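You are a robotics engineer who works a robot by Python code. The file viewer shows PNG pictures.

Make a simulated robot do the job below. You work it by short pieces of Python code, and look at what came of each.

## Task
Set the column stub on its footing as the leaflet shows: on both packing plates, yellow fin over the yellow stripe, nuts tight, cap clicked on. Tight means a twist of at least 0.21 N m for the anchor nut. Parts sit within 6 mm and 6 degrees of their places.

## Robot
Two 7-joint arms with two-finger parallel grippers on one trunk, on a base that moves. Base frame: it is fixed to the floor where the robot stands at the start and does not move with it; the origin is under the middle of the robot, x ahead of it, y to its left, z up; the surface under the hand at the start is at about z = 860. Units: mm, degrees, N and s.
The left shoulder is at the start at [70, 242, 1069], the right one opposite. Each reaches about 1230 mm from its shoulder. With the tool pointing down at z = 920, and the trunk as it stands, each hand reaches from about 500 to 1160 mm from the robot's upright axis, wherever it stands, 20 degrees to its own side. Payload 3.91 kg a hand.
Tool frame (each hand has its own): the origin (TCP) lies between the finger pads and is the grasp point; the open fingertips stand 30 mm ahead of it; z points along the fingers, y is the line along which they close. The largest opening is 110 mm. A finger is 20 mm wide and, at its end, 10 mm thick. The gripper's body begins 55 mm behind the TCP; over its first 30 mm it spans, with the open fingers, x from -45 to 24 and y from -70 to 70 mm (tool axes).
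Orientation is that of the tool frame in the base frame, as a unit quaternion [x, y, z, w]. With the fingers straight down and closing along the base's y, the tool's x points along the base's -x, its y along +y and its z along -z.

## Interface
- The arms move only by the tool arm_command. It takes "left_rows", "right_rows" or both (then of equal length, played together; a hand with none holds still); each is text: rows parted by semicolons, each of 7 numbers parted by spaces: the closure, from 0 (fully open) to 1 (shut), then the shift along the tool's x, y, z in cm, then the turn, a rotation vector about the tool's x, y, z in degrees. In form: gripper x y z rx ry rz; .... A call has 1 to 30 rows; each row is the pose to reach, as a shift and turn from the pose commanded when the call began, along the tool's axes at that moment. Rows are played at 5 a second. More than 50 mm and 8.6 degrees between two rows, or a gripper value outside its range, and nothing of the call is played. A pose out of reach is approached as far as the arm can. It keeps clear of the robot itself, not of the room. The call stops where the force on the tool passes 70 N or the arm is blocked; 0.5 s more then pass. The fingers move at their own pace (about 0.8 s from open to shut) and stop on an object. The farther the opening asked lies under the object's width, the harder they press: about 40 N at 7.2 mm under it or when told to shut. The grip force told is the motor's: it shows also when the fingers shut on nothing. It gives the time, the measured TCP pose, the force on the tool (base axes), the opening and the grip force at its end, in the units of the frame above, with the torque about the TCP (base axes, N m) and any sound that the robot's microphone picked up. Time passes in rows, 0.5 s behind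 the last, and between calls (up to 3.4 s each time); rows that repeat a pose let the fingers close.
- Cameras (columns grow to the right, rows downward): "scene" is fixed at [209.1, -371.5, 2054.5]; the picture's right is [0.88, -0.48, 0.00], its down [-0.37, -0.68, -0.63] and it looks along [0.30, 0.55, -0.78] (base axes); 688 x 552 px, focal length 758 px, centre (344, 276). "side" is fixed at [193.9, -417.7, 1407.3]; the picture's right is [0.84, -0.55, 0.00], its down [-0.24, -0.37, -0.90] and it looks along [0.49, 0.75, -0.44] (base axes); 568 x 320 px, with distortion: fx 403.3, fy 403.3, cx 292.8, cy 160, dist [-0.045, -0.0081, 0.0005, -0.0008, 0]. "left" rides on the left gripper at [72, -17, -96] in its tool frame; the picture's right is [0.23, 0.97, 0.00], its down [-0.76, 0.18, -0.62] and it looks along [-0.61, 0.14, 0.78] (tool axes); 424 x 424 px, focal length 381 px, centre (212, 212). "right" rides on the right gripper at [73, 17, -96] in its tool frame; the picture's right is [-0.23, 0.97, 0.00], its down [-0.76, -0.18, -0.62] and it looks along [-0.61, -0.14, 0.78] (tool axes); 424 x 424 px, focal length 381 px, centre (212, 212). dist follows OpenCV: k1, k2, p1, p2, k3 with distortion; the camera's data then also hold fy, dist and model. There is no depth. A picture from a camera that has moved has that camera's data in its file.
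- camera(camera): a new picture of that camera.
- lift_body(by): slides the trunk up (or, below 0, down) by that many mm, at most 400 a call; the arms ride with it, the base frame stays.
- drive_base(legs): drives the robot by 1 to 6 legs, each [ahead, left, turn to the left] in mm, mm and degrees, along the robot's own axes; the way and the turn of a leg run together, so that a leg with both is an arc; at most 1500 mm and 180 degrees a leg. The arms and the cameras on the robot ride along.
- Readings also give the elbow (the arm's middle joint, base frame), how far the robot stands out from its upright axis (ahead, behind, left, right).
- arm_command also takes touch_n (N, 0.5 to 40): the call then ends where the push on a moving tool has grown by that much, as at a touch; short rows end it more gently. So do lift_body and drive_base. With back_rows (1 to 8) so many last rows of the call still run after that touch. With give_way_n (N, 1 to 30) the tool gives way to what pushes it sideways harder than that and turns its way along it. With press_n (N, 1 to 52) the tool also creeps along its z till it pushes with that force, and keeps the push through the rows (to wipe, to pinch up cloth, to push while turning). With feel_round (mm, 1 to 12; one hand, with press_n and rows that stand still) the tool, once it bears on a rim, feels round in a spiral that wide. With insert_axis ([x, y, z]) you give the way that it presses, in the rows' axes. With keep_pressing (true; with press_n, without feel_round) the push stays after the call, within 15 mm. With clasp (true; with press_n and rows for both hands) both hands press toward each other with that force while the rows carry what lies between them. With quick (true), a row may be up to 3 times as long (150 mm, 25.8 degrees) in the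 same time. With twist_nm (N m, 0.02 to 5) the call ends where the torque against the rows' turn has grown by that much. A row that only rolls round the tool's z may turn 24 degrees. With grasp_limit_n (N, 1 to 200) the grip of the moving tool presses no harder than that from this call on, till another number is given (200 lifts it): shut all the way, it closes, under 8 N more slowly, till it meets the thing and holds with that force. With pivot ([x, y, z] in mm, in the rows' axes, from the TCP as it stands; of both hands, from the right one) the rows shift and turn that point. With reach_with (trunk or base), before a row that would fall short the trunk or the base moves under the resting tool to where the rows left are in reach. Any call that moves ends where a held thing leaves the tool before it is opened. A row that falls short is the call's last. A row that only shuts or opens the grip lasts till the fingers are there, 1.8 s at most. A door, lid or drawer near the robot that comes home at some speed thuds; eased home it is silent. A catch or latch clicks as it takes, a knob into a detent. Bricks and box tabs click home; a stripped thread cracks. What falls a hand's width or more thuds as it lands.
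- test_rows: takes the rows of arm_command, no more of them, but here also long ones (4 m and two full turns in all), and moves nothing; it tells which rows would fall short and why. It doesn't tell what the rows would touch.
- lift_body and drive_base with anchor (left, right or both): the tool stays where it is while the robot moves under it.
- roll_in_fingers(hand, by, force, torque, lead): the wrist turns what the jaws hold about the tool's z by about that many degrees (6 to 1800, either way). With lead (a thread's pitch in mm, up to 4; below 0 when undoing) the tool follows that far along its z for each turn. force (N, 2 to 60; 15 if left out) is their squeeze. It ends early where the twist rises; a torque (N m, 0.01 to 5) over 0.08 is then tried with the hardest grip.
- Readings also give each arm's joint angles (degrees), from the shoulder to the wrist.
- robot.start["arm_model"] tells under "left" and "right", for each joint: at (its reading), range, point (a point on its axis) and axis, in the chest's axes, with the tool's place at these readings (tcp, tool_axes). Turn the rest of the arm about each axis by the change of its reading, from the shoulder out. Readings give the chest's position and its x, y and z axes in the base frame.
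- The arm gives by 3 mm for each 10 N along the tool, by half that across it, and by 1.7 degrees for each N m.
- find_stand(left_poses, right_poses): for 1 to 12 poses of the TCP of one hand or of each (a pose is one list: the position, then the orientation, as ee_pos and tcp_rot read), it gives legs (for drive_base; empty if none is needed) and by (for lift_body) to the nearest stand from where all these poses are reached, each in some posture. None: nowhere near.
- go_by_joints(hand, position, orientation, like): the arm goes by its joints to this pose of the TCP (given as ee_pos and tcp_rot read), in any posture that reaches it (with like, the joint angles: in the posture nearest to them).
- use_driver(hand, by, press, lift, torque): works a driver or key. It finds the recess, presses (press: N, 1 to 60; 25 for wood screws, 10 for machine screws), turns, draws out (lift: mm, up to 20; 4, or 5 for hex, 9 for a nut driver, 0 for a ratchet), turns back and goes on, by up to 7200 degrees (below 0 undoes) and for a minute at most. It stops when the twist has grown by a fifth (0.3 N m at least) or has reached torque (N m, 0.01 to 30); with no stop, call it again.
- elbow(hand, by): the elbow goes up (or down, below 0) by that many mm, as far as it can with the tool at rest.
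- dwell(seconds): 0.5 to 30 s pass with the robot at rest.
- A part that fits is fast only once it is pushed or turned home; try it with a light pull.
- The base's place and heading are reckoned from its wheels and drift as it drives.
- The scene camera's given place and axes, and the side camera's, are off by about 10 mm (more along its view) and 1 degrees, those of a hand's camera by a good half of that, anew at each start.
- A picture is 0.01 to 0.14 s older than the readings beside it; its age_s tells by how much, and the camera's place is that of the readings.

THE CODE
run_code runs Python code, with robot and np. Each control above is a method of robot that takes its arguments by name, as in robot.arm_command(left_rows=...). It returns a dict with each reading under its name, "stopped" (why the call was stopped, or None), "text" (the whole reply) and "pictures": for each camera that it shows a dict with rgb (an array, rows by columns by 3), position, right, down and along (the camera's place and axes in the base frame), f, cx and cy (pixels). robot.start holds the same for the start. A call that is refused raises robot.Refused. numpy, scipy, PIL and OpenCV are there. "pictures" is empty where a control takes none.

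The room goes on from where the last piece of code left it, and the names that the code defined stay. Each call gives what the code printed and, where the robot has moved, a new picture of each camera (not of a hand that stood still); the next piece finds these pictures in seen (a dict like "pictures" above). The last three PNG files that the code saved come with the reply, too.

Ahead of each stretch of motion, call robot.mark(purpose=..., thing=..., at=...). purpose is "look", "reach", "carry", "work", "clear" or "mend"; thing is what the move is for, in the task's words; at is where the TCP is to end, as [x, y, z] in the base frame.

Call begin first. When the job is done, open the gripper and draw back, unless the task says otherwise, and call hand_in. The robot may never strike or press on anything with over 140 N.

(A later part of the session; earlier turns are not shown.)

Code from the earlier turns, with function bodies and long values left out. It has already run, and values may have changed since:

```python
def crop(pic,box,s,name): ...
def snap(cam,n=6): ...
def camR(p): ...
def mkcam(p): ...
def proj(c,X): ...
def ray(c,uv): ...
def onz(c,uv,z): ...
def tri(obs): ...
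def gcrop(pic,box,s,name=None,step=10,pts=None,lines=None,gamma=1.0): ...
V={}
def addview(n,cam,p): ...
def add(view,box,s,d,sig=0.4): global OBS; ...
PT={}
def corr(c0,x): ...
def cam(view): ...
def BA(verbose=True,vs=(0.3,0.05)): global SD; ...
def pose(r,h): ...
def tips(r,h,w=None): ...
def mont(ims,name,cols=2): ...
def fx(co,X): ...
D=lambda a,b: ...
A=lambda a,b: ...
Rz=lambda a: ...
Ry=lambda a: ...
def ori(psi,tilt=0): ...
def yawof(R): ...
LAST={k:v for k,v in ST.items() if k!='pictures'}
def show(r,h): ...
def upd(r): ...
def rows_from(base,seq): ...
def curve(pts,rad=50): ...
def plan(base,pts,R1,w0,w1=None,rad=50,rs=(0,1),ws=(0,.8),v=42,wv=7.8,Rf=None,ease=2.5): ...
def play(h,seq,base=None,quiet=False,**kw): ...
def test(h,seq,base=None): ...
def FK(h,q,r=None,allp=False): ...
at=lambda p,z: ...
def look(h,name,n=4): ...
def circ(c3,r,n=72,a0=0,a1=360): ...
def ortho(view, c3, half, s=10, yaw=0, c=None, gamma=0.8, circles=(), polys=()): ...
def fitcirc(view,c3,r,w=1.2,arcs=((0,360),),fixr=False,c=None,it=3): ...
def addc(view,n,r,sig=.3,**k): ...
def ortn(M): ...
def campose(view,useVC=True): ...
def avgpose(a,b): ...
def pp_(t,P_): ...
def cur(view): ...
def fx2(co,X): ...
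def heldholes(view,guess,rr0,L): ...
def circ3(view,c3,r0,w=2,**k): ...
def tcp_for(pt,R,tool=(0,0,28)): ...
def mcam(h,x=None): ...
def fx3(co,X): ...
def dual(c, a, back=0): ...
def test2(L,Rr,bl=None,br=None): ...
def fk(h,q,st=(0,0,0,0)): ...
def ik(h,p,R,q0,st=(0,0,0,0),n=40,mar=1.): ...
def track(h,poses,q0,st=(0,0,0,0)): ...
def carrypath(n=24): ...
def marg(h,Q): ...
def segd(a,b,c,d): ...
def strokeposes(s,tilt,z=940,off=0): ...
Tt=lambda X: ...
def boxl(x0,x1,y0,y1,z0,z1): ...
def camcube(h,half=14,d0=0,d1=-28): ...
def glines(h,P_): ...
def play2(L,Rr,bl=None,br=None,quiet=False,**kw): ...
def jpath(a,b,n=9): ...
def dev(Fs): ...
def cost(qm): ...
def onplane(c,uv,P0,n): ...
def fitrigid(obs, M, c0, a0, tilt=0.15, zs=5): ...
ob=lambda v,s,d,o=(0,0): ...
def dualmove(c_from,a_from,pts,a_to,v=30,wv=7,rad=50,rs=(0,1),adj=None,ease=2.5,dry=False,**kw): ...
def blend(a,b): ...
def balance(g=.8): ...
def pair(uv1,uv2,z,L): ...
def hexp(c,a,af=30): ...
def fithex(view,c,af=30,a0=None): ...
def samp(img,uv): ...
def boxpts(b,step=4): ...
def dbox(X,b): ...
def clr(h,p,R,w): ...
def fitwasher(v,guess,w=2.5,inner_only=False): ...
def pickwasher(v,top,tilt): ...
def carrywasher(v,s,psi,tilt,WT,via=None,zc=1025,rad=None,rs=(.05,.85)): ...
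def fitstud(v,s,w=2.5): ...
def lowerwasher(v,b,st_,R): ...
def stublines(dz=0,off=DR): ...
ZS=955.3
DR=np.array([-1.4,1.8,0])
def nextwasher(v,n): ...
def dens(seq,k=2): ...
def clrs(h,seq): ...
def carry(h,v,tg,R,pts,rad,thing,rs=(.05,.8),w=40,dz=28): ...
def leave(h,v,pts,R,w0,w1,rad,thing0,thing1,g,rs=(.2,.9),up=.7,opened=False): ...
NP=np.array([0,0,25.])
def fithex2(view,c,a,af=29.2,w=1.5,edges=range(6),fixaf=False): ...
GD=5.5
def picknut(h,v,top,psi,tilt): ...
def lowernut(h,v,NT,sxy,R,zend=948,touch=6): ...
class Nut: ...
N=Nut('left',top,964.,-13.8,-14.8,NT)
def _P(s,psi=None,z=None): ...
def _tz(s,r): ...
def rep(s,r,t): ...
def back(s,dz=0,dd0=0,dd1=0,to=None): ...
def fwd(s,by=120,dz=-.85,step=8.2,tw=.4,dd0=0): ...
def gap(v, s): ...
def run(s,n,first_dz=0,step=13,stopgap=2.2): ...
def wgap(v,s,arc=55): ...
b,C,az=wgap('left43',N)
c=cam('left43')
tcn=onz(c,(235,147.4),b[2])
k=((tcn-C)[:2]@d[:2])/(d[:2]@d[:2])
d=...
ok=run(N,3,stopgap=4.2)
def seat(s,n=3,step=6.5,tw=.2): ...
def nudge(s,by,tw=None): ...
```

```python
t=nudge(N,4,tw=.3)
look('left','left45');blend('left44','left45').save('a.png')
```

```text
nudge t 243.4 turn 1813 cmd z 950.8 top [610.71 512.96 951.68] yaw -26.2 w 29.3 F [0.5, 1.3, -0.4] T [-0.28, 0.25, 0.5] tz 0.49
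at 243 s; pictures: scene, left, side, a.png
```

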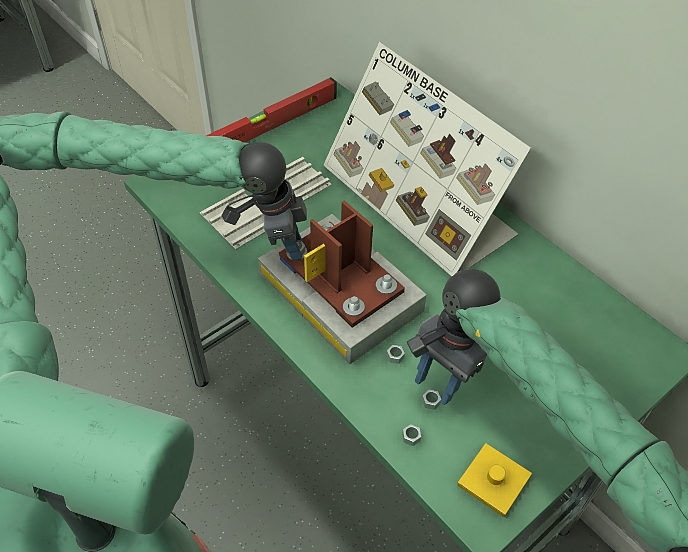

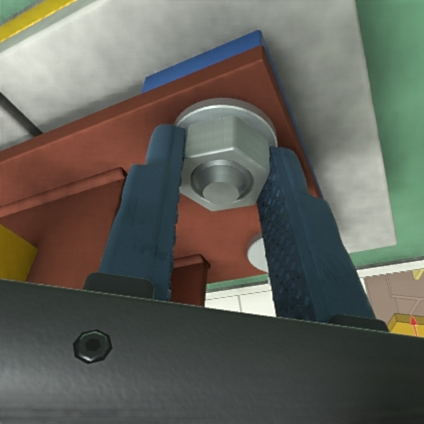

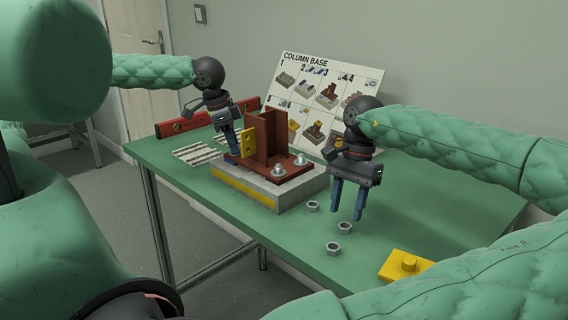

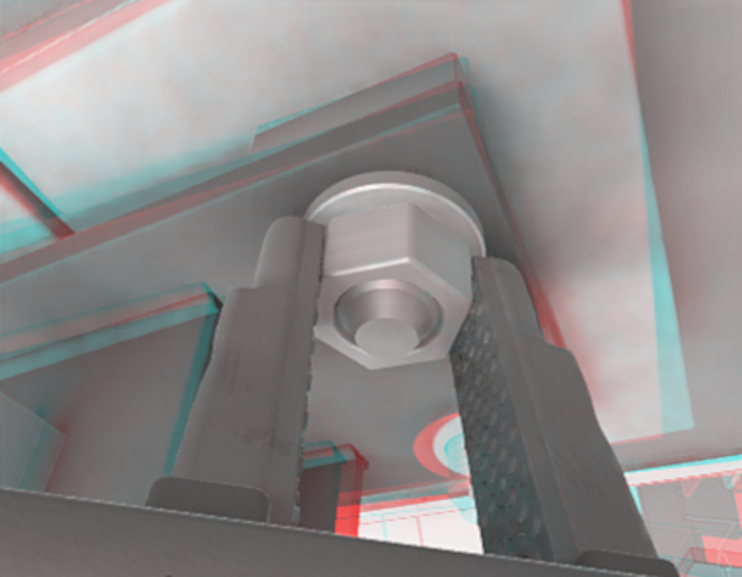

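```python
base=N.P(); park=np.array([585,530,1120.])
seq=plan(base,[base[0]+[0,0,45],park],ori(-30,-15),44,rad=30,v=36,rs=(.3,1));clrs('left',seq)
robot.mark(purpose='clear',thing='anchor nut',at=park.tolist())
play('left',[(*base,44)]+seq,base)
v='right14';look('right',v);pp_('r',campose(v))
x,e,n=fithex2(v,PT['n2']+[0,1.,0],48,w=2.5);print(x,e,n,PT['n2'],fitcirc(v,at(x,874.7),10.8,w=1))
if e<.2 and n>45:
    robot.mark(purpose='reach',thing='anchor nut',at=tcp_for(at(x,874.7-GD),ori(18,15),NP).tolist())
    g,R=picknut('right',v,at(x,874.7),x[2]-30,15)
    v='right15';look('right',v);cp=campose(v);pp_('r',cp);print(g)
    NT=NP+R.T@np.array([0,0,GD])
    R=ori(-14,15); tg=tcp_for(at(PT['sRB']+DR,ZS+16+8),R,NT)
    if 27<LAST['right_gripper_width']<31 and carry('right',v,tg,R,[at(g,1020),at(tg+[0,-6,0],1035),tg+[0,0,12]],[80,25,8],'anchor nut',w=30):
        v='right16';look('right',v);cp=campose(v);pp_('r',cp)
        top=cp[0]+cp[1]@NT
        c3,rr,e,m=fitcirc(v,top,10.8,w=2);print(c3,rr,e,m,cp[1].T@(c3-cp[0])); st_=fitstud(v,'sRB',3); print(st_-c3)
        mont([ortho(v,c3,30,10,0,circles=[(c3,10.8)]),ortho(v,st_,30,10,0,circles=[(st_,6)])],'a.png')
```

```text
clear: stub 17 (row 0.0) leaflet 230 forearm 80 other arm 379, rows 7, ik 0.0 19@j4
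t 246.0 stop None | p [ 584.8  529.3 1120.6] yaw -29.73 z [0.227, -0.134, -0.965] w 44.1 gf 0.1 F [0.1, 0.5, 0.4] T [-0.01, 0.02, -0.02] q [130.4, 68.3, -108.1, 119.4, 111.1, -84.7, 3.8]
    {"left joints allow a turn about the tool's z of": [170.0, -170.0]}
r [696.91 147.35 932.15] yaw 17.59 [-0.2526, -0.0848, -0.9638]
[693.19 146.98  47.43  28.62] 0.08063820592468751 54 [693.47 144.58 874.76] (array([693.07, 146.91, 874.7 ]), np.float64(10.789716175496908), np.float64(0.10027603177063238), np.int64(72))
t 248.0 stop None | p [700.4 148.7 894.7] yaw 17.59 z [-0.249, -0.073, -0.966] w 29.1 gf 40.5 F [-0.1, -1.5, 0.8] T [0.04, 0.0, 0.01] q [97.4, 36.6, -96.9, 113.9, -71.4, 88.5, -104.5]
    {'left_mean force': [-0.17, -0.02, -0.1], 'right_mean force': [0.1, -0.11, 0.29], "right joints allow a turn about the tool's z of": [300.0, -70.0]}
r [699.21 148.68 894.08] yaw 17.60 [-0.2474, -0.0744, -0.966]
[699.36 148.92 893.35]
clear: stub 17 (row 10.0) leaflet 168 forearm 94 other arm 241, rows 11, ik 0.0 24@j6
t 250.7 stop None | p [728.5 361.3 997.3] yaw -13.89 z [-0.246, 0.06, -0.967] w 29.1 gf 40.1 F [0.0, 0.2, -0.2] T [-0.06, 0.01, 0.02] q [103.9, 16.6, -95.1, 91.6, -63.0, 84.5, -75.5]
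    {"right joints allow a turn about the tool's z of": [280.0, -100.0]}
[729.33 361.94 997.95]
r [728.62 361.72 997.49] yaw -13.92 [-0.2451, 0.062, -0.9675]
[722.3 363.5 978.8] 10.871651943522531 0.09285482476539464 72 [ 1.63  0.18 19.74]
stud [722.96 363.54 955.3 ] [-1.49  1.83 -0.01] 6.1 0.03 69
[  0.67   0.04 -23.5 ]
at 251 s; pictures: scene, right, left, side, a.png
```

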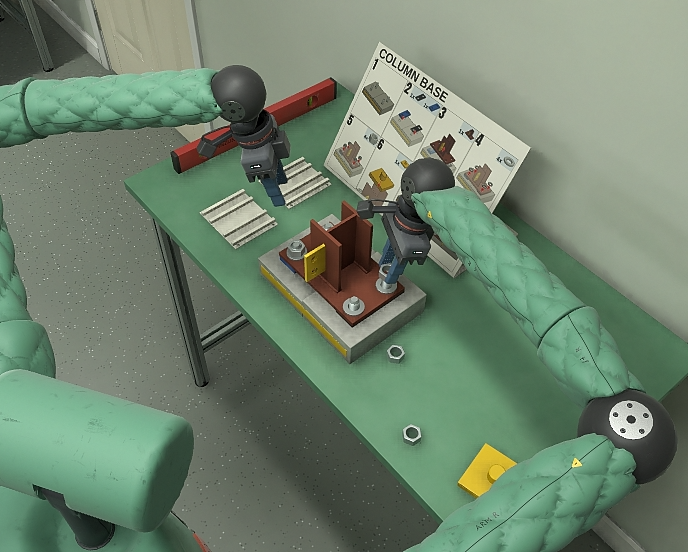

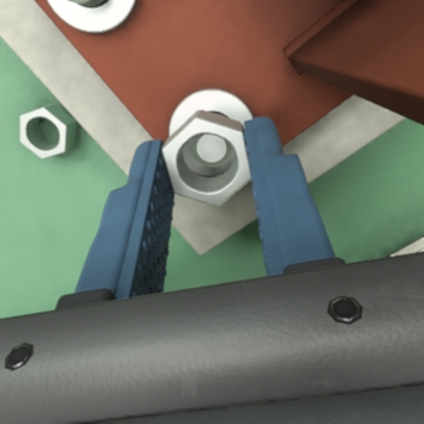

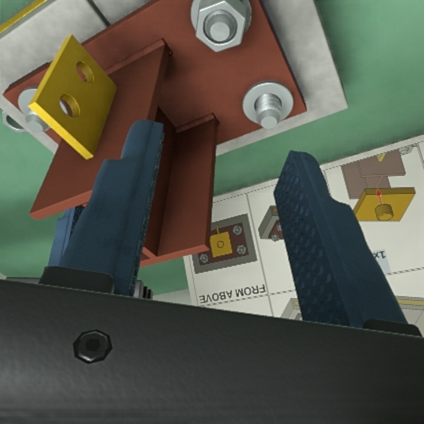

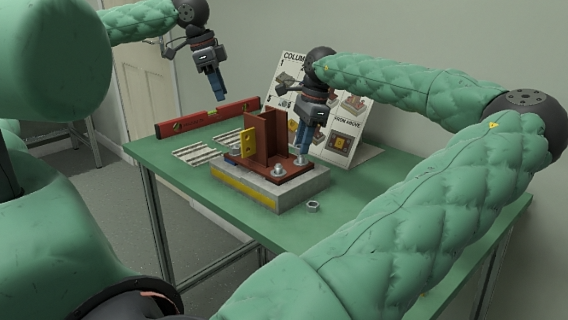

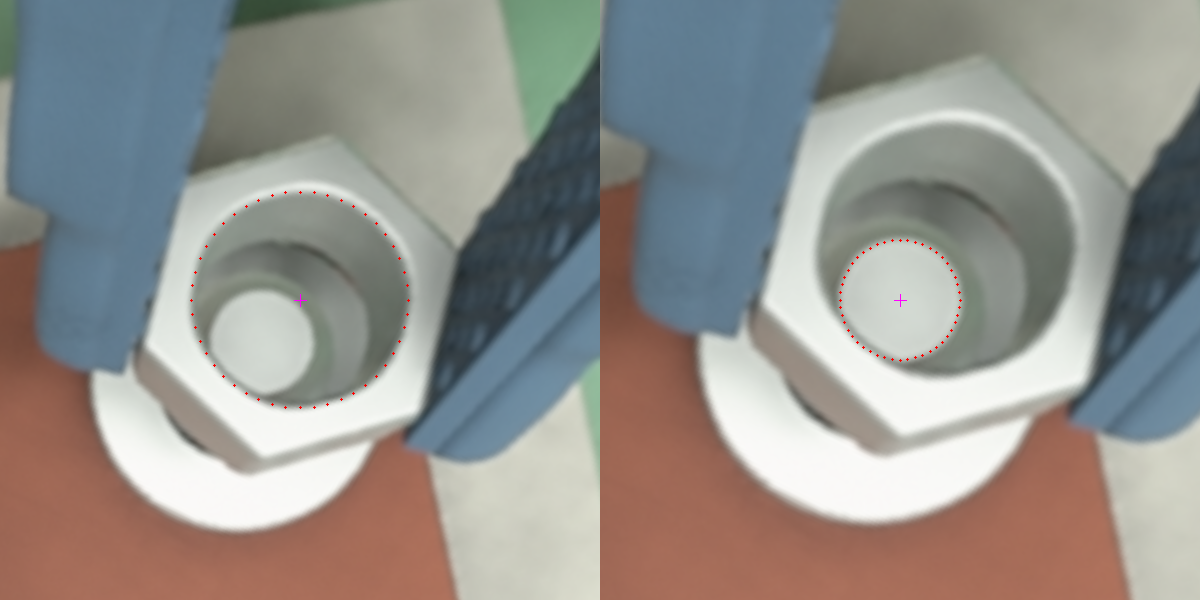

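```python
NT=cp[1].T@(c3-cp[0]); NT[1]=0
r=lowernut('right','right16',NT,(st_[:2]*.7+c3[:2]*.3),R,zend=955)
v='right17';look('right',v);cp=cur(v);pp_('r',cp);top=cp[0]+cp[1]@NT;print(top)
def start(h,v,NT,tilt):
    cp=cur(v); top=cp[0]+cp[1]@NT
    tl=np.sign(tilt)*np.degrees(np.arccos(-cp[1][2,2]))
    s=Nut(h,top,top[2],yawof(cp[1]),(tl+tilt)/2,NT); print('gap',gap(v,s))
    lo=s.arc(s.psi,s.psi-120,950,950,42,8.2)
    if not 961<top[2]<968 or clrs(h,lo)<9: return None
    base=s.P(); seq=[(*s.P(z=s.z-1.2),0)]+s.arc(s.psi,s.psi-120,s.z-1.2,s.z-2.1,0,8.2); test(h,seq,base)
    robot.mark(purpose='work',thing='anchor nut',at=s.P(s.psi-120,951)[0].tolist())
    r=play(h,seq,base,quiet=True,twist_nm=0.35)
    if r['stopped'] is None: s.psi-=120;s.z-=2.1;s.turn+=120
    rep(s,r,'first'); look(h,'tmp',2); print('     gap',gap('tmp',s)); return s
N2=start('right',v,NT,15)
if N2 and LAST['stopped'] is None: run(N2,1,first_dz=1.1,step=8.2)
```

```text
t 252.3 stop stopped in row 6 (right hand): the force on the tool changed by as much as was asked; the commanded pose now lies on the row's line, as far along as the tool got | p [729.8 361.  983.1] yaw -14.25 z [-0.252, 0.063, -0.966] w 29.1 gf 40.2 F [-1.7, -2.4, -1.3] T [0.03, -0.06, 0.03] q [102.9, 16.7, -95.3, 91.8, -63.5, 83.9, -75.3]
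    {"right joints allow a turn about the tool's z of": [280.0, -100.0], 'stopped in row 6 (right hand)': "the force on the tool changed by as much as was asked; the commanded pose now lies on the row's line, as far along as the tool got"}
r [729.25 361.39 983.69] yaw -14.30 [-0.2522, 0.0635, -0.9656]
[722.75 363.03 965.05]
gap (np.float64(-7.21), array([ 1.69,  0.18, 19.76]), np.float64(0.0))
clear: stub 15 (row 0.0) leaflet 147 forearm 65 other arm 225, rows 17, ik 0.0 33@j3
every row is in reach
first t 256.3 turn 120 cmd z 962.9 top [724.05 363.77 964.67] yaw -134.6 w 29.1 F [-1.0, -3.6, 2.3] T [0.0, -0.02, 0.04] tz 0.05  
     gap (np.float64(-6.86), array([ 1.46,  0.12, 19.7 ]), np.float64(0.0))
back t 259.1 turn 120 cmd z 964.0 top [724.42 362.76 963.78] yaw -14.0 w 29.1 F [-2.9, -4.9, -0.3] T [-0.01, 0.01, 0.02] tz -0.02  
turn t 263.0 turn 240 cmd z 963.2 top [723.59 363.32 963.67] yaw -134.7 w 29.1 F [-2.1, -3.2, 0.2] T [0.03, -0.01, -0.02] tz -0.02  
     gap (np.float64(-5.58), array([ 1.9 ,  0.07, 19.81]), np.float64(0.01))
at 263 s; pictures: scene, right, side
```

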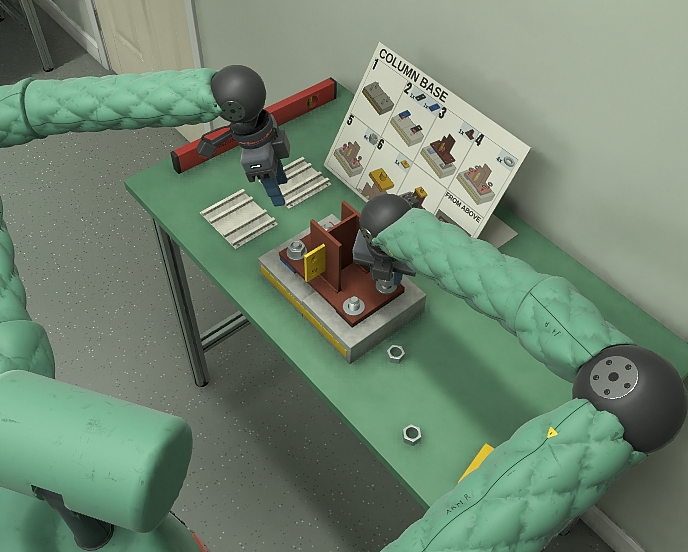

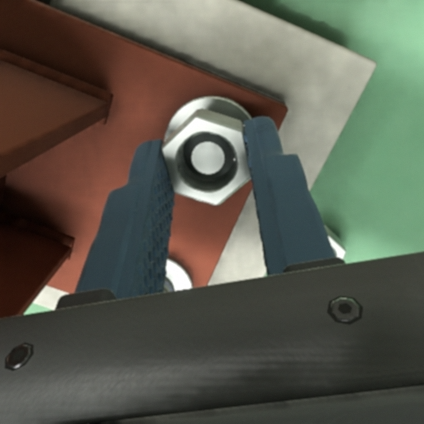

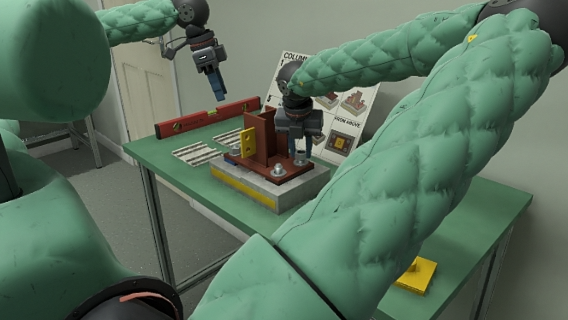

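```python
def finish(s):
    near=False
    for i in range(4):
        if LAST['stopped']: break
        F=np.array(LAST[s.h+'_force']); near=s.tz(LAST)>.08
        if s.tz(LAST)>.25: break
        r=back(s,dd1=np.clip(F[:2]/6.7*.4,-1,1))
        if r['stopped'] or not 28<r[s.h+'_gripper_width']<30.5: return False
        F=np.array(r[s.h+'_force']); dd=np.clip(F[:2]/6.7*.4,-1,1)
        r=fwd(s,by=40,dz=-.25,step=2,tw=.3,dd0=dd) if near else fwd(s,dz=-2.5/3,step=6.5 if s.turn<1790 else 4.5,tw=.2,dd0=dd)
    if not LAST['stopped'] and s.tz(LAST)<.2: return False
    t=nudge(s,2.)
    for i in range(3):
        if t>=.37: break
        t=nudge(s,float(np.clip((.44-t)/.04,1.5,6)))
    return t
ok=run(N2,12,stopgap=4.6)
if ok or 'torque' in str(LAST['stopped']): print(finish(N2))
look('right','right18');gcrop(V['right18'][2],(120,70,290,240),5,'a.png',gamma=.8)
```

```text
back t 265.9 turn 240 cmd z 963.2 top [723.22 362.36 964.98] yaw -14.0 w 29.1 F [-0.9, -2.5, 0.9] T [-0.04, 0.01, 0.02] tz 0.00  
turn t 268.5 turn 360 cmd z 962.4 top [723.71 363.46 964.08] yaw -134.3 w 29.1 F [-0.1, -0.3, 3.3] T [-0.01, -0.04, 0.08] tz 0.08  
     gap (np.float64(-5.09), array([ 1.83,  0.19, 19.79]), np.float64(0.0))
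back t 272.0 turn 360 cmd z 962.4 top [725.58 362.54 962.7 ] yaw -14.2 w 29.1 F [-0.1, -0.4, 2.0] T [0.06, 0.0, 0.03] tz 0.03  
turn t 274.7 turn 480 cmd z 961.5 top [723.11 363.07 961.96] yaw -134.1 w 29.1 F [-1.9, -3.1, 2.4] T [0.03, -0.06, 0.01] tz 0.02  
     gap (np.float64(-4.56), array([ 2.09,  0.09, 19.86]), np.float64(0.0))
back t 277.6 turn 480 cmd z 961.5 top [724.11 363.7  962.28] yaw -14.3 w 29.5 F [0.0, -1.4, 2.2] T [0.02, -0.02, 0.03] tz 0.02  
turn t 280.2 turn 600 cmd z 960.7 top [724.02 362.96 961.96] yaw -134.3 w 29.4 F [0.9, 1.2, 1.3] T [0.15, -0.1, 0.03] tz 0.03  
     gap (np.float64(-3.54), array([ 1.44,  0.01, 19.69]), np.float64(0.0))
back t 283.1 turn 600 cmd z 960.7 top [724.42 363.72 961.38] yaw -14.1 w 29.4 F [1.4, 2.1, 0.7] T [0.02, -0.03, -0.01] tz 0.01  
turn t 285.7 turn 720 cmd z 959.9 top [724.21 362.47 960.36] yaw -134.1 w 29.4 F [-2.3, -1.5, 2.9] T [0.01, 0.01, -0.01] tz -0.01  
     gap (np.float64(-2.79), array([ 2.22,  0.09, 19.9 ]), np.float64(0.0))
back t 289.3 turn 720 cmd z 959.9 top [724.63 362.8  960.61] yaw -14.1 w 29.4 F [0.1, -1.3, 0.0] T [0.06, 0.0, 0.02] tz 0.01  
turn t 292.0 turn 840 cmd z 959.0 top [722.81 362.27 959.96] yaw -134.0 w 29.4 F [-0.9, 2.0, 0.9] T [0.05, -0.04, 0.03] tz 0.02  
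     gap (np.float64(-1.25), array([ 1.68,  0.12, 19.75]), np.float64(0.0))
back t 294.9 turn 840 cmd z 959.0 top [724.25 363.31 959.77] yaw -14.0 w 29.3 F [-1.0, -0.9, 0.3] T [0.02, -0.02, 0.03] tz 0.02  
turn t 297.6 turn 960 cmd z 958.2 top [723.54 363.32 959.36] yaw -134.4 w 29.3 F [-0.7, -0.2, 2.8] T [0.06, -0.01, 0.03] tz 0.03  
     gap (np.float64(-0.72), array([ 2.13,  0.16, 19.88]), np.float64(0.0))
back t 300.7 turn 960 cmd z 958.2 top [724.62 362.07 958.48] yaw -14.2 w 29.3 F [1.2, -0.6, -0.3] T [-0.04, 0.0, 0.04] tz 0.04  
turn t 303.3 turn 1080 cmd z 957.4 top [723.42 362.56 958.36] yaw -134.2 w 29.3 F [-2.5, -2.4, 0.4] T [-0.04, -0.01, 0.0] tz -0.00  
     gap (np.float64(0.34), array([ 2.3 ,  0.13, 19.92]), np.float64(0.0))
back t 306.4 turn 1080 cmd z 957.4 top [724.32 362.32 958.68] yaw -14.1 w 29.3 F [0.0, 0.9, -0.5] T [0.09, 0.0, 0.03] tz 0.04  
turn t 309.0 turn 1200 cmd z 956.5 top [723.74 363.62 956.26] yaw -134.3 w 29.3 F [-3.1, -2.2, 1.8] T [0.03, 0.01, 0.01] tz 0.01  
     gap (np.float64(0.72), array([ 2.3 ,  0.15, 19.92]), np.float64(0.0))
back t 312.2 turn 1200 cmd z 956.5 top [723.82 363.34 956.88] yaw -14.3 w 29.3 F [-0.1, 0.0, 0.5] T [0.02, 0.0, 0.0] tz -0.00  
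turn t 314.8 turn 1320 cmd z 955.7 top [722.57 362.49 955.93] yaw -134.4 w 29.3 F [-0.9, 1.5, 0.4] T [0.19, -0.1, 0.0] tz -0.01  
     gap (np.float64(1.59), array([ 1.99,  0.11, 19.84]), np.float64(0.0))
back t 317.8 turn 1320 cmd z 955.7 top [722.43 362.7  956.48] yaw -14.1 w 29.3 F [0.6, -1.3, 0.5] T [-0.03, -0.02, 0.02] tz 0.01  
turn t 320.4 turn 1440 cmd z 954.9 top [723.6  363.49 955.46] yaw -134.5 w 29.3 F [-1.5, 0.2, 1.9] T [0.24, -0.19, 0.01] tz 0.00  
     gap (np.float64(2.52), array([ 1.94,  0.15, 19.82]), np.float64(0.0))
back t 323.6 turn 1440 cmd z 954.9 top [724.12 363.56 955.18] yaw -14.1 w 29.3 F [-1.7, -4.6, 0.0] T [0.35, -0.11, -0.02] tz -0.05  
turn t 326.1 turn 1560 cmd z 954.0 top [723.88 361.93 954.04] yaw -133.9 w 29.3 F [-0.7, 3.9, 0.0] T [0.04, 0.01, 0.05] tz 0.03  
     gap (np.float64(3.37), array([ 2.27,  0.08, 19.91]), np.float64(0.0))
back t 329.5 turn 1560 cmd z 954.0 top [723.52 363.86 955.78] yaw -14.1 w 29.3 F [0.1, -0.9, 1.9] T [0.09, -0.03, 0.04] tz 0.03  
turn t 332.1 turn 1680 cmd z 953.2 top [724.28 362.53 952.27] yaw -134.4 w 29.3 F [1.7, -1.5, 1.5] T [0.23, -0.23, 0.03] tz 0.05  
     gap (np.float64(3.81), array([ 1.95,  0.15, 19.83]), np.float64(0.0))
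back t 335.0 turn 1680 cmd z 953.2 top [723.26 363.46 954.37] yaw -14.1 w 29.3 F [0.4, 3.6, 1.1] T [-0.08, 0.02, 0.01] tz 0.03  
turn t 339.4 turn 1800 cmd z 952.4 top [723.29 363.32 952.34] yaw -134.1 w 29.3 F [0.3, 1.2, 1.8] T [0.16, -0.28, 0.1] tz 0.10  
back t 342.5 turn 1800 cmd z 952.4 top [722.52 363.59 952.38] yaw -14.0 w 29.3 F [-0.5, 0.9, 1.3] T [0.09, 0.02, -0.04] tz -0.03  
turn t 344.8 turn 1807 cmd z 952.3 top [725.28 363.65 952.49] yaw -21.5 w 29.3 F [1.8, 2.0, -0.3] T [0.09, -0.1, -0.12] tz -0.10 stopped in row 5 (right hand): the torque grew by the amount asked; the commanded pose is now the measured one 
nudge t 345.6 turn 1809 cmd z 952.3 top [725.25 363.66 952.48] yaw -22.6 w 29.3 F [2.5, 3.7, -0.5] T [-0.02, -0.12, 0.36] tz 0.39  
0.3895111588407211
at 346 s; pictures: scene, right, side, a.png
```

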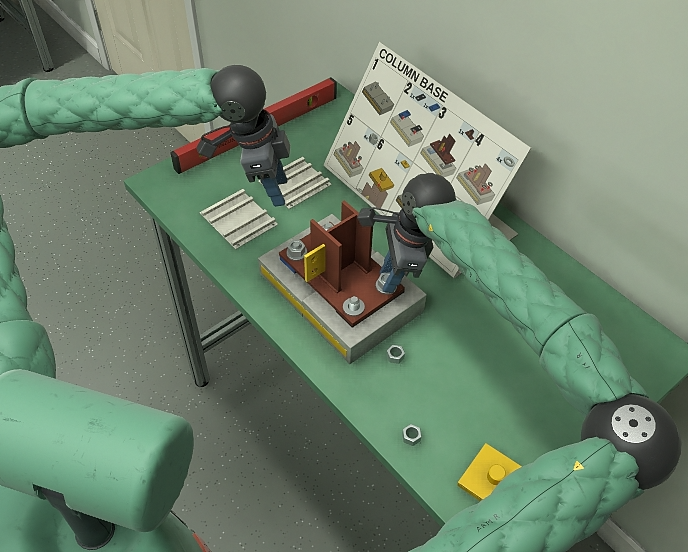

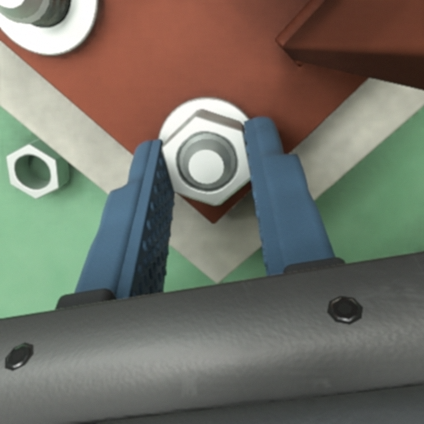

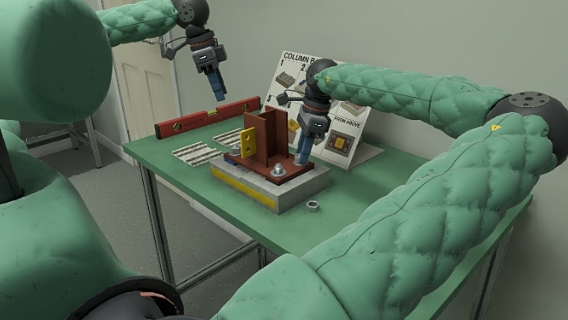

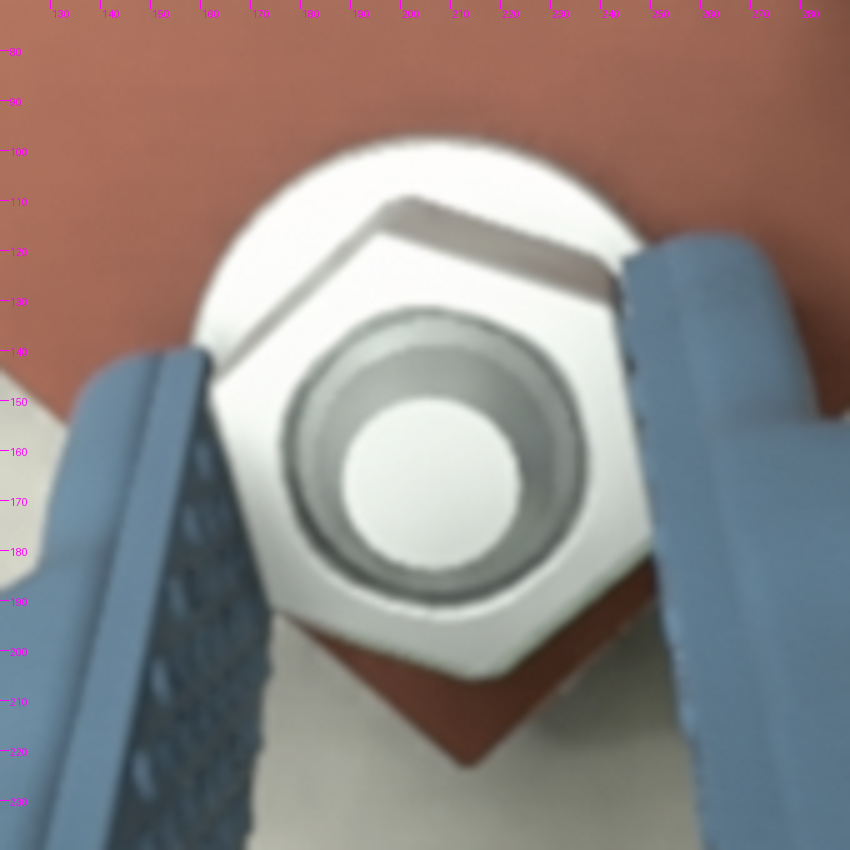

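```python
base=N2.P(); base=avgpose(campose('right18'),pose(LAST,'right'))
R=ori(-39,15); g=tcp_for(PT['n1']+[-.7,1.7,-GD],R,NP)
seq=plan(base,[base[0]+[0,0,50],at(g,1005),g+[0,0,30]],R,44,rad=[25,45],v=34,rs=(.3,.9));clrs('right',seq)
robot.mark(purpose='clear',thing='anchor nut',at=(base[0]+[0,0,45]).tolist())
play('right',[(*base,44)],base,quiet=True)
robot.mark(purpose='reach',thing='anchor nut',at=g.tolist())
play('right',seq,base)
v='right19';look('right',v);pp_('r',campose(v))
x,e,n=fithex2(v,PT['n1']+[-.7,1.7,0],51,w=2.5);print(x,e,n,PT['n1'],fitcirc(v,at(x,874.7),10.8,w=1))
```

```text
clear: stub 17 (row 0.0) leaflet 156 forearm 81 other arm 247, rows 10, ik 0.0 32@j4
t 349.0 stop None | p [689.1 253.9 924.4] yaw -39.59 z [-0.201, 0.163, -0.966] w 44.3 gf 0.1 F [-0.4, 0.1, 0.4] T [-0.01, -0.02, 0.0] q [105.0, 29.4, -102.4, 111.1, -68.9, 70.1, -46.5]
    {"right joints allow a turn about the tool's z of": [260.0, -130.0]}
r [688.38 251.81 924.42] yaw -39.59 [-0.1995, 0.1629, -0.9663]
[685.75 256.75  51.07  28.56] 0.04551279535845332 54 [686.3  255.81 874.76] (array([685.7 , 256.76, 874.7 ]), np.float64(10.849112411126741), np.float64(0.09746171324501152), np.int64(72))
at 349 s; pictures: scene, right, side
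```

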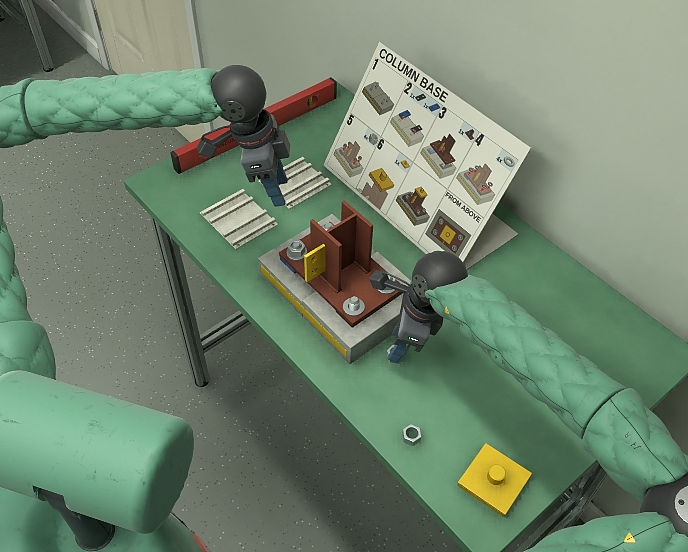

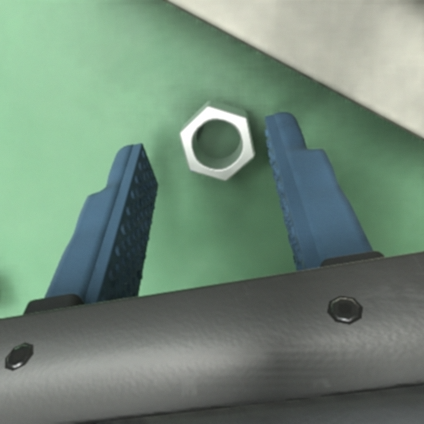

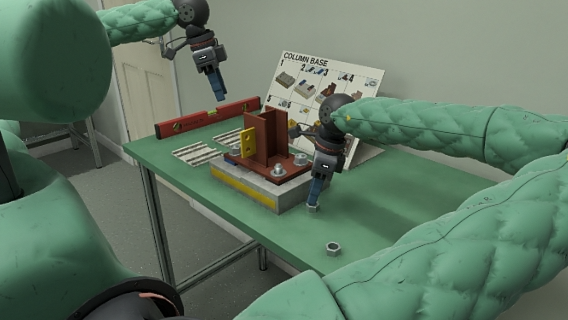

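```python
look('right',v);x2,e,n=fithex2(v,at(x,874.7),51,w=1.5);print(x2,e,n); assert e<.15 and n>45 and np.linalg.norm(x2[:2]-x[:2])<1
g,R=picknut('right',v,at(x2,874.7),x2[2]-90,15)
v='right20';look('right',v);cp=campose(v);pp_('r',cp);print(g)
NT=NP+R.T@np.array([0,0,GD])
print([(a,round(clr('right',tcp_for(at(PT['sRF']+DR,951),ori(a,15),NT),ori(a,15),42)[0])) for a in(-12,-16,-22,-142,-146,-150,-154)])
R=ori(-16,15); tg=tcp_for(at(PT['sRF']+DR,ZS+16+8),R,NT)
if 27<LAST['right_gripper_width']<31 and carry('right',v,tg,R,[at(g,1030),at(tg+[0,-4,0],1030),tg+[0,0,12]],[55,22,8],'anchor nut',w=30):
    v='right21';look('right',v);cp=campose(v);pp_('r',cp)
    top=cp[0]+cp[1]@NT
    c3,rr,e,m=fitcirc(v,top,10.8,w=2);print(c3,rr,e,m,cp[1].T@(c3-cp[0])); st_=fitstud(v,'sRF',3); print(st_-c3)
    mont([ortho(v,c3,30,10,0,circles=[(c3,10.8)]),ortho(v,st_,30,10,0,circles=[(st_,6)])],'a.png')
```

```text
[685.76 256.74  51.07  28.56] 0.042138870413264584 54
t 351.0 stop None | p [691.1 254.4 893.5] yaw -38.90 z [-0.2, 0.165, -0.966] w 29.2 gf 39.9 F [0.7, -0.2, -0.6] T [-0.01, 0.0, -0.02] q [102.9, 29.2, -103.4, 111.0, -71.4, 68.6, -47.1]
    {'left_mean force': [-0.04, 0.03, -0.17], 'right_mean force': [0.24, 0.34, -0.47], "right joints allow a turn about the tool's z of": [250.0, -120.0]}
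r [690.7  252.35 892.82] yaw -38.91 [-0.1987, 0.1644, -0.9662]
[690.79 252.68 893.35]
[(-12, 9), (-16, 12), (-22, 14), (-142, 14), (-146, 14), (-150, 13), (-154, 10)]
clear: stub 12 (row 8.0) leaflet 176 forearm 86 other arm 213, rows 9, ik 0.0 32@j4
t 353.3 stop None | p [651.  346.5 999.5] yaw -15.88 z [-0.25, 0.071, -0.966] w 29.2 gf 40.3 F [0.3, 0.4, -0.3] T [-0.03, 0.01, -0.05] q [106.5, 18.0, -95.9, 101.9, -61.5, 79.6, -66.1]
    {"right joints allow a turn about the tool's z of": [280.0, -110.0]}
[650.99 345.28 997.95]
r [650.23 345.19 997.98] yaw -15.90 [-0.2483, 0.0701, -0.9661]
[644.52 346.75 979.32] 11.033740091419517 0.09874376354108438 72 [ 0.9  -0.05 19.55]
stud [644.77 345.14 955.3 ] [-1.4  -0.12  0.  ] 6.14 0.03 64
[  0.25  -1.61 -24.02]
at 353 s; pictures: scene, right, side, a.png
```

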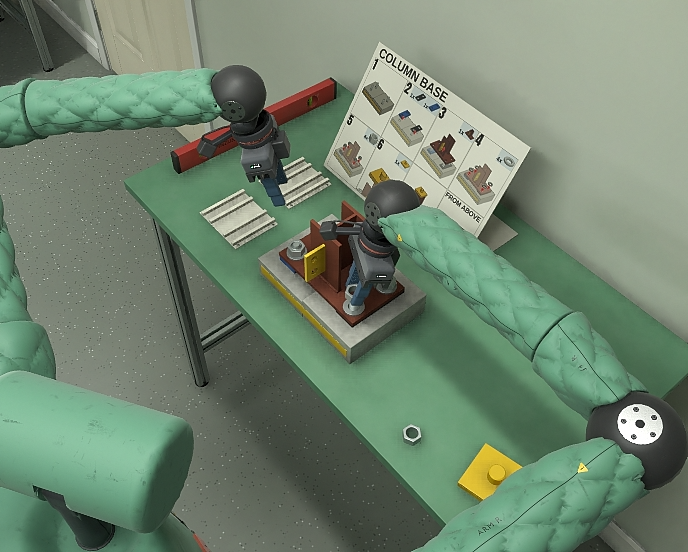

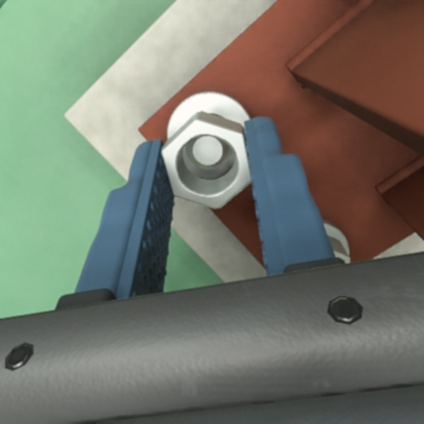

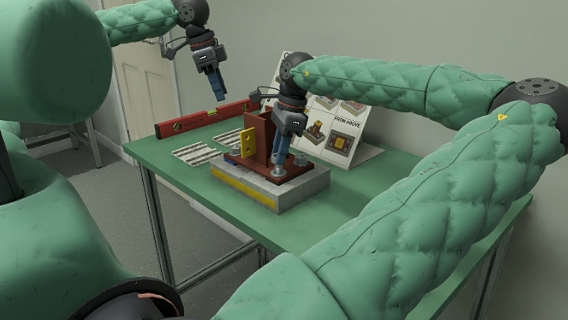

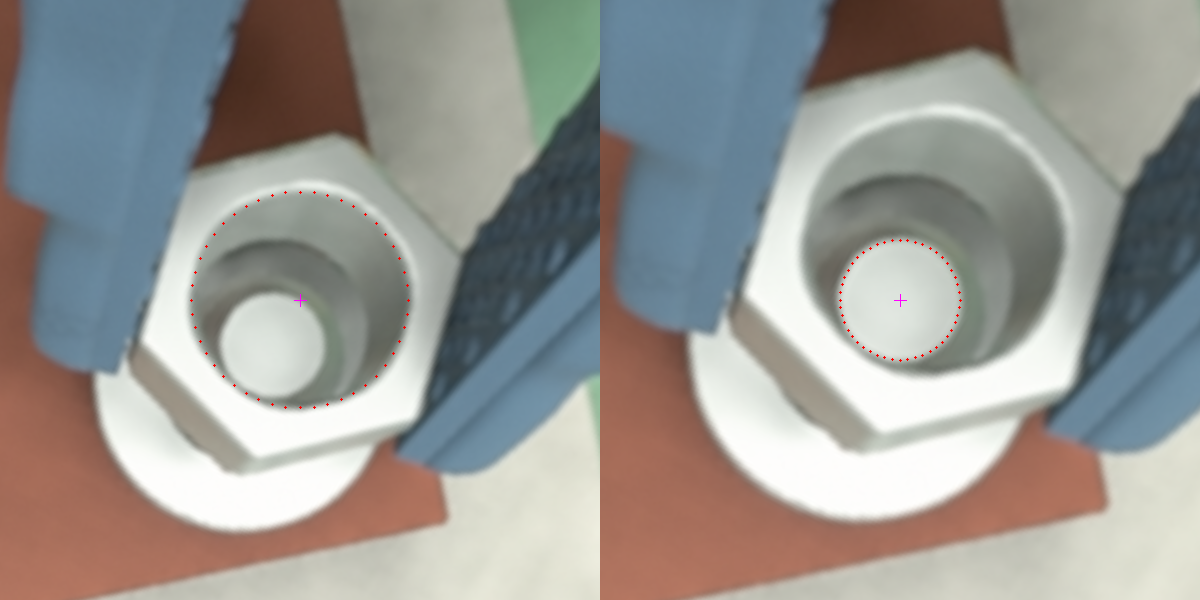

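```python
NT=cp[1].T@(c3-cp[0]); NT[1]=0; NT+=np.array([.4,0,-.6])
r=lowernut('right','right21',NT,(st_[:2]*.9+c3[:2]*.1),R,zend=955)
v='right22';look('right',v);cp=cur(v);pp_('r',cp);top=cp[0]+cp[1]@NT;print(top)
def start(h,v,NT,tilt,extra=6):
    cp=cur(v); top=cp[0]+cp[1]@NT
    tl=np.sign(tilt)*np.degrees(np.arccos(-cp[1][2,2]))
    s=Nut(h,top,top[2],yawof(cp[1]),(tl+tilt)/2,NT); s.p0=s.psi-extra; print('gap',gap(v,s)); by=120+extra
    lo=s.arc(s.p0,s.p0-128,950,950,42,8.2)
    if not 961<top[2]<968 or clrs(h,lo)<9: return None
    base=s.P(); F=np.array(LAST[h+'_force']); s.c=s.c+np.clip(F[:2]/6.7,-1,1)
    seq=[(*s.P(z=s.z-1.2),0)]+s.arc(s.psi,s.psi-by,s.z-1.2,s.z-2.1,0,8.2); test(h,seq,base)
    robot.mark(purpose='work',thing='anchor nut',at=s.P(s.psi-by,951)[0].tolist())
    r=play(h,seq,base,quiet=True,twist_nm=0.35)
    if r['stopped'] is None: s.psi-=by;s.z-=2.1;s.turn+=by
    rep(s,r,'first'); look(h,'tmp',2); print('     gap',gap('tmp',s)); return s
N3=start('right',v,NT,15)
if N3 and LAST['stopped'] is None: run(N3,1,first_dz=1.3,step=8.2)
```

```text
t 354.9 stop stopped in row 6 (right hand): the force on the tool changed by as much as was asked; the commanded pose now lies on the row's line, as far along as the tool got | p [651.7 344.2 981.9] yaw -15.87 z [-0.252, 0.069, -0.965] w 29.2 gf 40.1 F [-1.8, -1.1, -0.1] T [0.01, 0.03, 0.01] q [105.5, 18.1, -96.4, 102.3, -62.6, 78.9, -66.0]
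    {"right joints allow a turn about the tool's z of": [280.0, -110.0], 'stopped in row 6 (right hand)': "the force on the tool changed by as much as was asked; the commanded pose now lies on the row's line, as far along as the tool got"}
r [651.13 344.57 982.07] yaw -15.89 [-0.2519, 0.07, -0.9652]
[645.15 346.25 964.12]
gap (np.float64(-7.13), array([ 1.37,  0.08, 18.97]), np.float64(0.01))
clear: stub 13 (row 17.0) leaflet 219 forearm 67 other arm 208, rows 18, ik 0.0 29@j3
every row is in reach
first t 359.0 turn 126 cmd z 962.0 top [645.18 346.41 963.84] yaw -142.2 w 29.2 F [-1.3, -1.8, 0.9] T [-0.01, -0.03, -0.02] tz -0.02  
     gap (np.float64(-6.09), array([ 1.13, -0.  , 18.9 ]), np.float64(0.0))
back t 362.1 turn 126 cmd z 963.3 top [644.61 347.16 963.55] yaw -22.2 w 29.2 F [-1.0, -1.6, 0.9] T [0.05, -0.01, 0.03] tz 0.02  
turn t 366.0 turn 246 cmd z 962.5 top [644.7  347.07 961.76] yaw -142.4 w 29.2 F [-1.4, 3.0, -0.2] T [0.04, -0.05, 0.05] tz 0.03  
     gap (np.float64(-5.52), array([ 0.92, -0.05, 18.84]), np.float64(0.0))
at 366 s; pictures: scene, right, side
```

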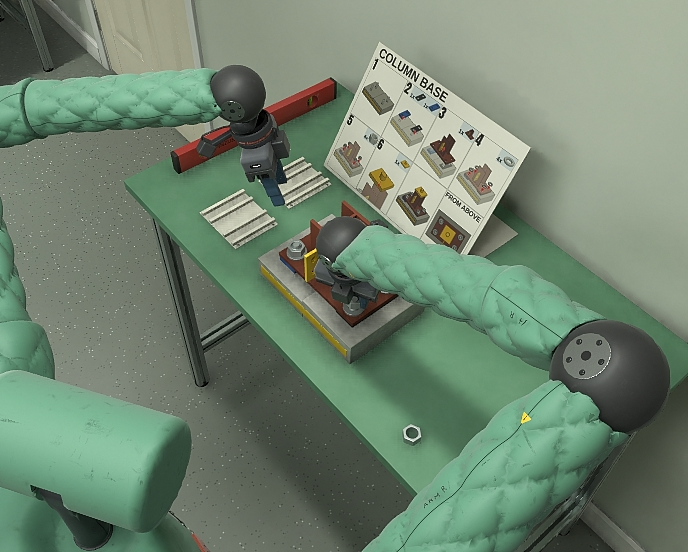

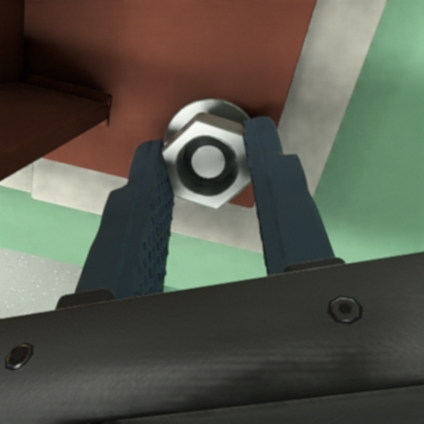

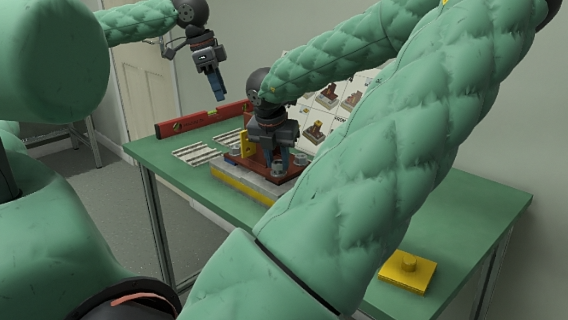

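```python
def last(s,total=1810):
    F=np.array(LAST[s.h+'_force']); r=back(s,dd1=np.clip(F[:2]/6.7*.4,-1,1))
    if r['stopped'] or not 28<r[s.h+'_gripper_width']<30.5: return False
    by=total-s.turn; st=np.array([3,6]+[8]*11+[6,5,4,3,2.5,2,2,1.5,1]); a=np.cumsum(st)/st.sum()*by
    base=s.P(); seq=[(*s.P(s.psi-x,s.z-x*2.5/360),0) for x in a]; seq+=[seq[-1]]
    r=upd(robot.arm_command(**{s.h+'_rows':rows_from(base,seq)},twist_nm=.45))
    f=1 if r['stopped'] is None else np.clip(((s.psi-yawof(pose(r,s.h)[1])+30)%360-30)/by,0,1)
    s.psi-=by*f;s.z-=by*f*2.5/360;s.turn+=by*f;rep(s,r,'last'); t=s.tz(r)
    if r['stopped']: t=nudge(s,2.)
    if t<.12: return False
    for i in range(2):
        if t>=.36: break
        t=nudge(s,float(np.clip((.44-t)/.04,1.5,5)))
    return t
ok=run(N3,12,stopgap=4.6)
if ok and abs(N3.turn-1686)<1: print(last(N3))
look('right','right23');gcrop(V['right23'][2],(120,70,290,240),5,'a.png',gamma=.8)
```

```text
back t 369.1 turn 246 cmd z 962.5 top [645.35 346.62 962.55] yaw -22.0 w 29.2 F [0.1, 1.1, 1.3] T [0.01, 0.0, 0.04] tz 0.05  
turn t 371.7 turn 366 cmd z 961.7 top [645.33 346.57 962.27] yaw -142.1 w 29.2 F [-3.4, -1.1, 1.3] T [0.02, 0.03, 0.02] tz 0.01  
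     gap (np.float64(-4.83), array([ 1.26,  0.08, 18.94]), np.float64(0.0))
back t 375.4 turn 366 cmd z 961.7 top [644.97 345.18 962.07] yaw -21.7 w 29.2 F [-1.0, 0.1, 0.6] T [0.04, -0.06, -0.01] tz -0.01  
turn t 378.0 turn 486 cmd z 960.8 top [644.63 346.37 962.57] yaw -142.1 w 29.2 F [0.1, 2.2, 1.1] T [0.09, 0.0, 0.05] tz 0.04  
     gap (np.float64(-4.23), array([ 1.58,  0.09, 19.02]), np.float64(0.0))
back t 381.6 turn 486 cmd z 960.8 top [645.72 345.49 961.16] yaw -22.1 w 29.2 F [-0.9, -1.5, 0.2] T [-0.01, -0.02, 0.03] tz 0.02  
turn t 384.2 turn 606 cmd z 960.0 top [645.4  346.45 959.66] yaw -142.2 w 29.2 F [0.5, 1.6, -0.2] T [0.0, 0.01, 0.04] tz 0.03  
     gap (np.float64(-3.13), array([ 1.13, -0.01, 18.9 ]), np.float64(0.01))
back t 387.3 turn 606 cmd z 960.0 top [646.05 347.89 959.84] yaw -22.1 w 29.2 F [0.0, 1.1, -0.2] T [0.04, -0.06, 0.0] tz 0.01  
turn t 389.9 turn 726 cmd z 959.2 top [644.93 346.73 959.74] yaw -142.2 w 29.2 F [-1.1, -2.8, 0.3] T [0.03, -0.03, 0.01] tz 0.02  
     gap (np.float64(-1.84), array([ 1.51,  0.11, 19.  ]), np.float64(0.0))
back t 393.2 turn 726 cmd z 959.2 top [645.78 345.59 960.87] yaw -22.0 w 29.2 F [-1.3, -2.7, 0.7] T [0.08, -0.06, -0.02] tz -0.04  
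turn t 395.9 turn 846 cmd z 958.3 top [645.15 346.03 958.17] yaw -142.2 w 29.2 F [0.2, -1.1, 1.1] T [0.02, -0.03, -0.03] tz -0.02  
     gap (np.float64(-0.89), array([ 1.38,  0.05, 18.97]), np.float64(0.0))
back t 398.8 turn 846 cmd z 958.3 top [644.52 345.72 959.28] yaw -21.8 w 29.2 F [0.2, 1.0, 1.2] T [0.0, 0.0, -0.02] tz -0.01  
turn t 401.5 turn 966 cmd z 957.5 top [645.08 347.   958.94] yaw -142.3 w 29.2 F [0.8, 1.3, 3.7] T [0.03, 0.01, 0.03] tz 0.03  
     gap (np.float64(-0.64), array([ 1.49,  0.11, 19.  ]), np.float64(0.0))
back t 404.4 turn 966 cmd z 957.5 top [645.98 345.17 957.73] yaw -22.0 w 29.2 F [-0.4, 0.4, 0.9] T [0.02, -0.01, -0.04] tz -0.04  
turn t 407.0 turn 1086 cmd z 956.7 top [644.81 346.45 956.84] yaw -142.6 w 29.2 F [-2.4, -2.5, 2.6] T [0.06, 0.01, 0.03] tz 0.03  
     gap (np.float64(0.38), array([ 1.5,  0.1, 19. ]), np.float64(0.0))
back t 410.8 turn 1086 cmd z 956.7 top [645.78 347.22 957.17] yaw -21.9 w 29.3 F [0.6, 1.9, 1.7] T [0.02, -0.02, -0.02] tz -0.01  
turn t 413.3 turn 1206 cmd z 955.8 top [645.33 345.1  957.55] yaw -142.6 w 29.2 F [1.5, 1.6, 2.8] T [0.08, 0.04, 0.05] tz 0.05  
     gap (np.float64(0.89), array([ 1.44,  0.2 , 18.98]), np.float64(0.0))
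back t 416.4 turn 1206 cmd z 955.8 top [644.01 346.49 956.16] yaw -22.0 w 29.3 F [-0.2, 0.4, 0.7] T [0.0, 0.01, 0.04] tz 0.04  
turn t 419.0 turn 1326 cmd z 955.0 top [645.49 346.84 955.98] yaw -142.3 w 29.1 F [2.2, 1.7, 2.8] T [0.05, 0.02, 0.02] tz 0.02  
     gap (np.float64(1.93), array([ 0.92,  0.03, 18.84]), np.float64(0.0))
back t 421.9 turn 1326 cmd z 955.0 top [646.25 346.59 955.84] yaw -22.1 w 29.2 F [0.9, 1.7, 0.4] T [0.06, 0.0, -0.02] tz -0.01  
turn t 424.5 turn 1446 cmd z 954.2 top [645.86 346.22 954.77] yaw -142.4 w 29.0 F [0.1, 1.5, 2.6] T [0.06, 0.0, 0.0] tz -0.01  
     gap (np.float64(3.22), array([ 1.06,  0.09, 18.88]), np.float64(0.0))
back t 427.4 turn 1446 cmd z 954.2 top [645.04 347.27 954.38] yaw -22.1 w 29.3 F [0.3, 1.2, 1.4] T [0.05, 0.01, -0.04] tz -0.03  
turn t 430.0 turn 1566 cmd z 953.3 top [645.95 346.48 954.43] yaw -142.5 w 29.0 F [-1.2, 0.9, 0.0] T [0.23, -0.14, 0.05] tz 0.04  
     gap (np.float64(3.93), array([ 1.16,  0.11, 18.91]), np.float64(0.01))
back t 432.9 turn 1566 cmd z 953.3 top [644.92 346.79 954.26] yaw -22.1 w 29.1 F [-0.6, 0.5, 0.3] T [0.0, 0.02, 0.03] tz 0.03  
turn t 435.5 turn 1686 cmd z 952.5 top [645.76 346.75 952.35] yaw -142.0 w 29.4 F [-0.5, 2.8, -0.1] T [-0.14, -0.12, 0.02] tz 0.00  
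     gap (np.float64(4.2), array([ 1.22,  0.07, 18.93]), np.float64(0.01))
back t 438.6 turn 1686 cmd z 952.5 top [645.34 346.8  952.48] yaw -22.0 w 29.4 F [2.4, 0.7, 0.1] T [-0.08, 0.1, 0.01] tz 0.02  
last t 444.1 turn 1810 cmd z 951.6 top [645.28 346.66 951.95] yaw -145.7 w 29.4 F [0.7, 1.7, -0.1] T [0.33, 0.23, 0.25] tz 0.24  
nudge t 445.8 turn 1815 cmd z 951.6 top [645.26 346.64 951.95] yaw -149.9 w 29.4 F [4.0, 0.3, -0.8] T [-0.05, 0.08, 0.41] tz 0.42  
0.4209457488299797
at 446 s; pictures: scene, right, side, a.png
```

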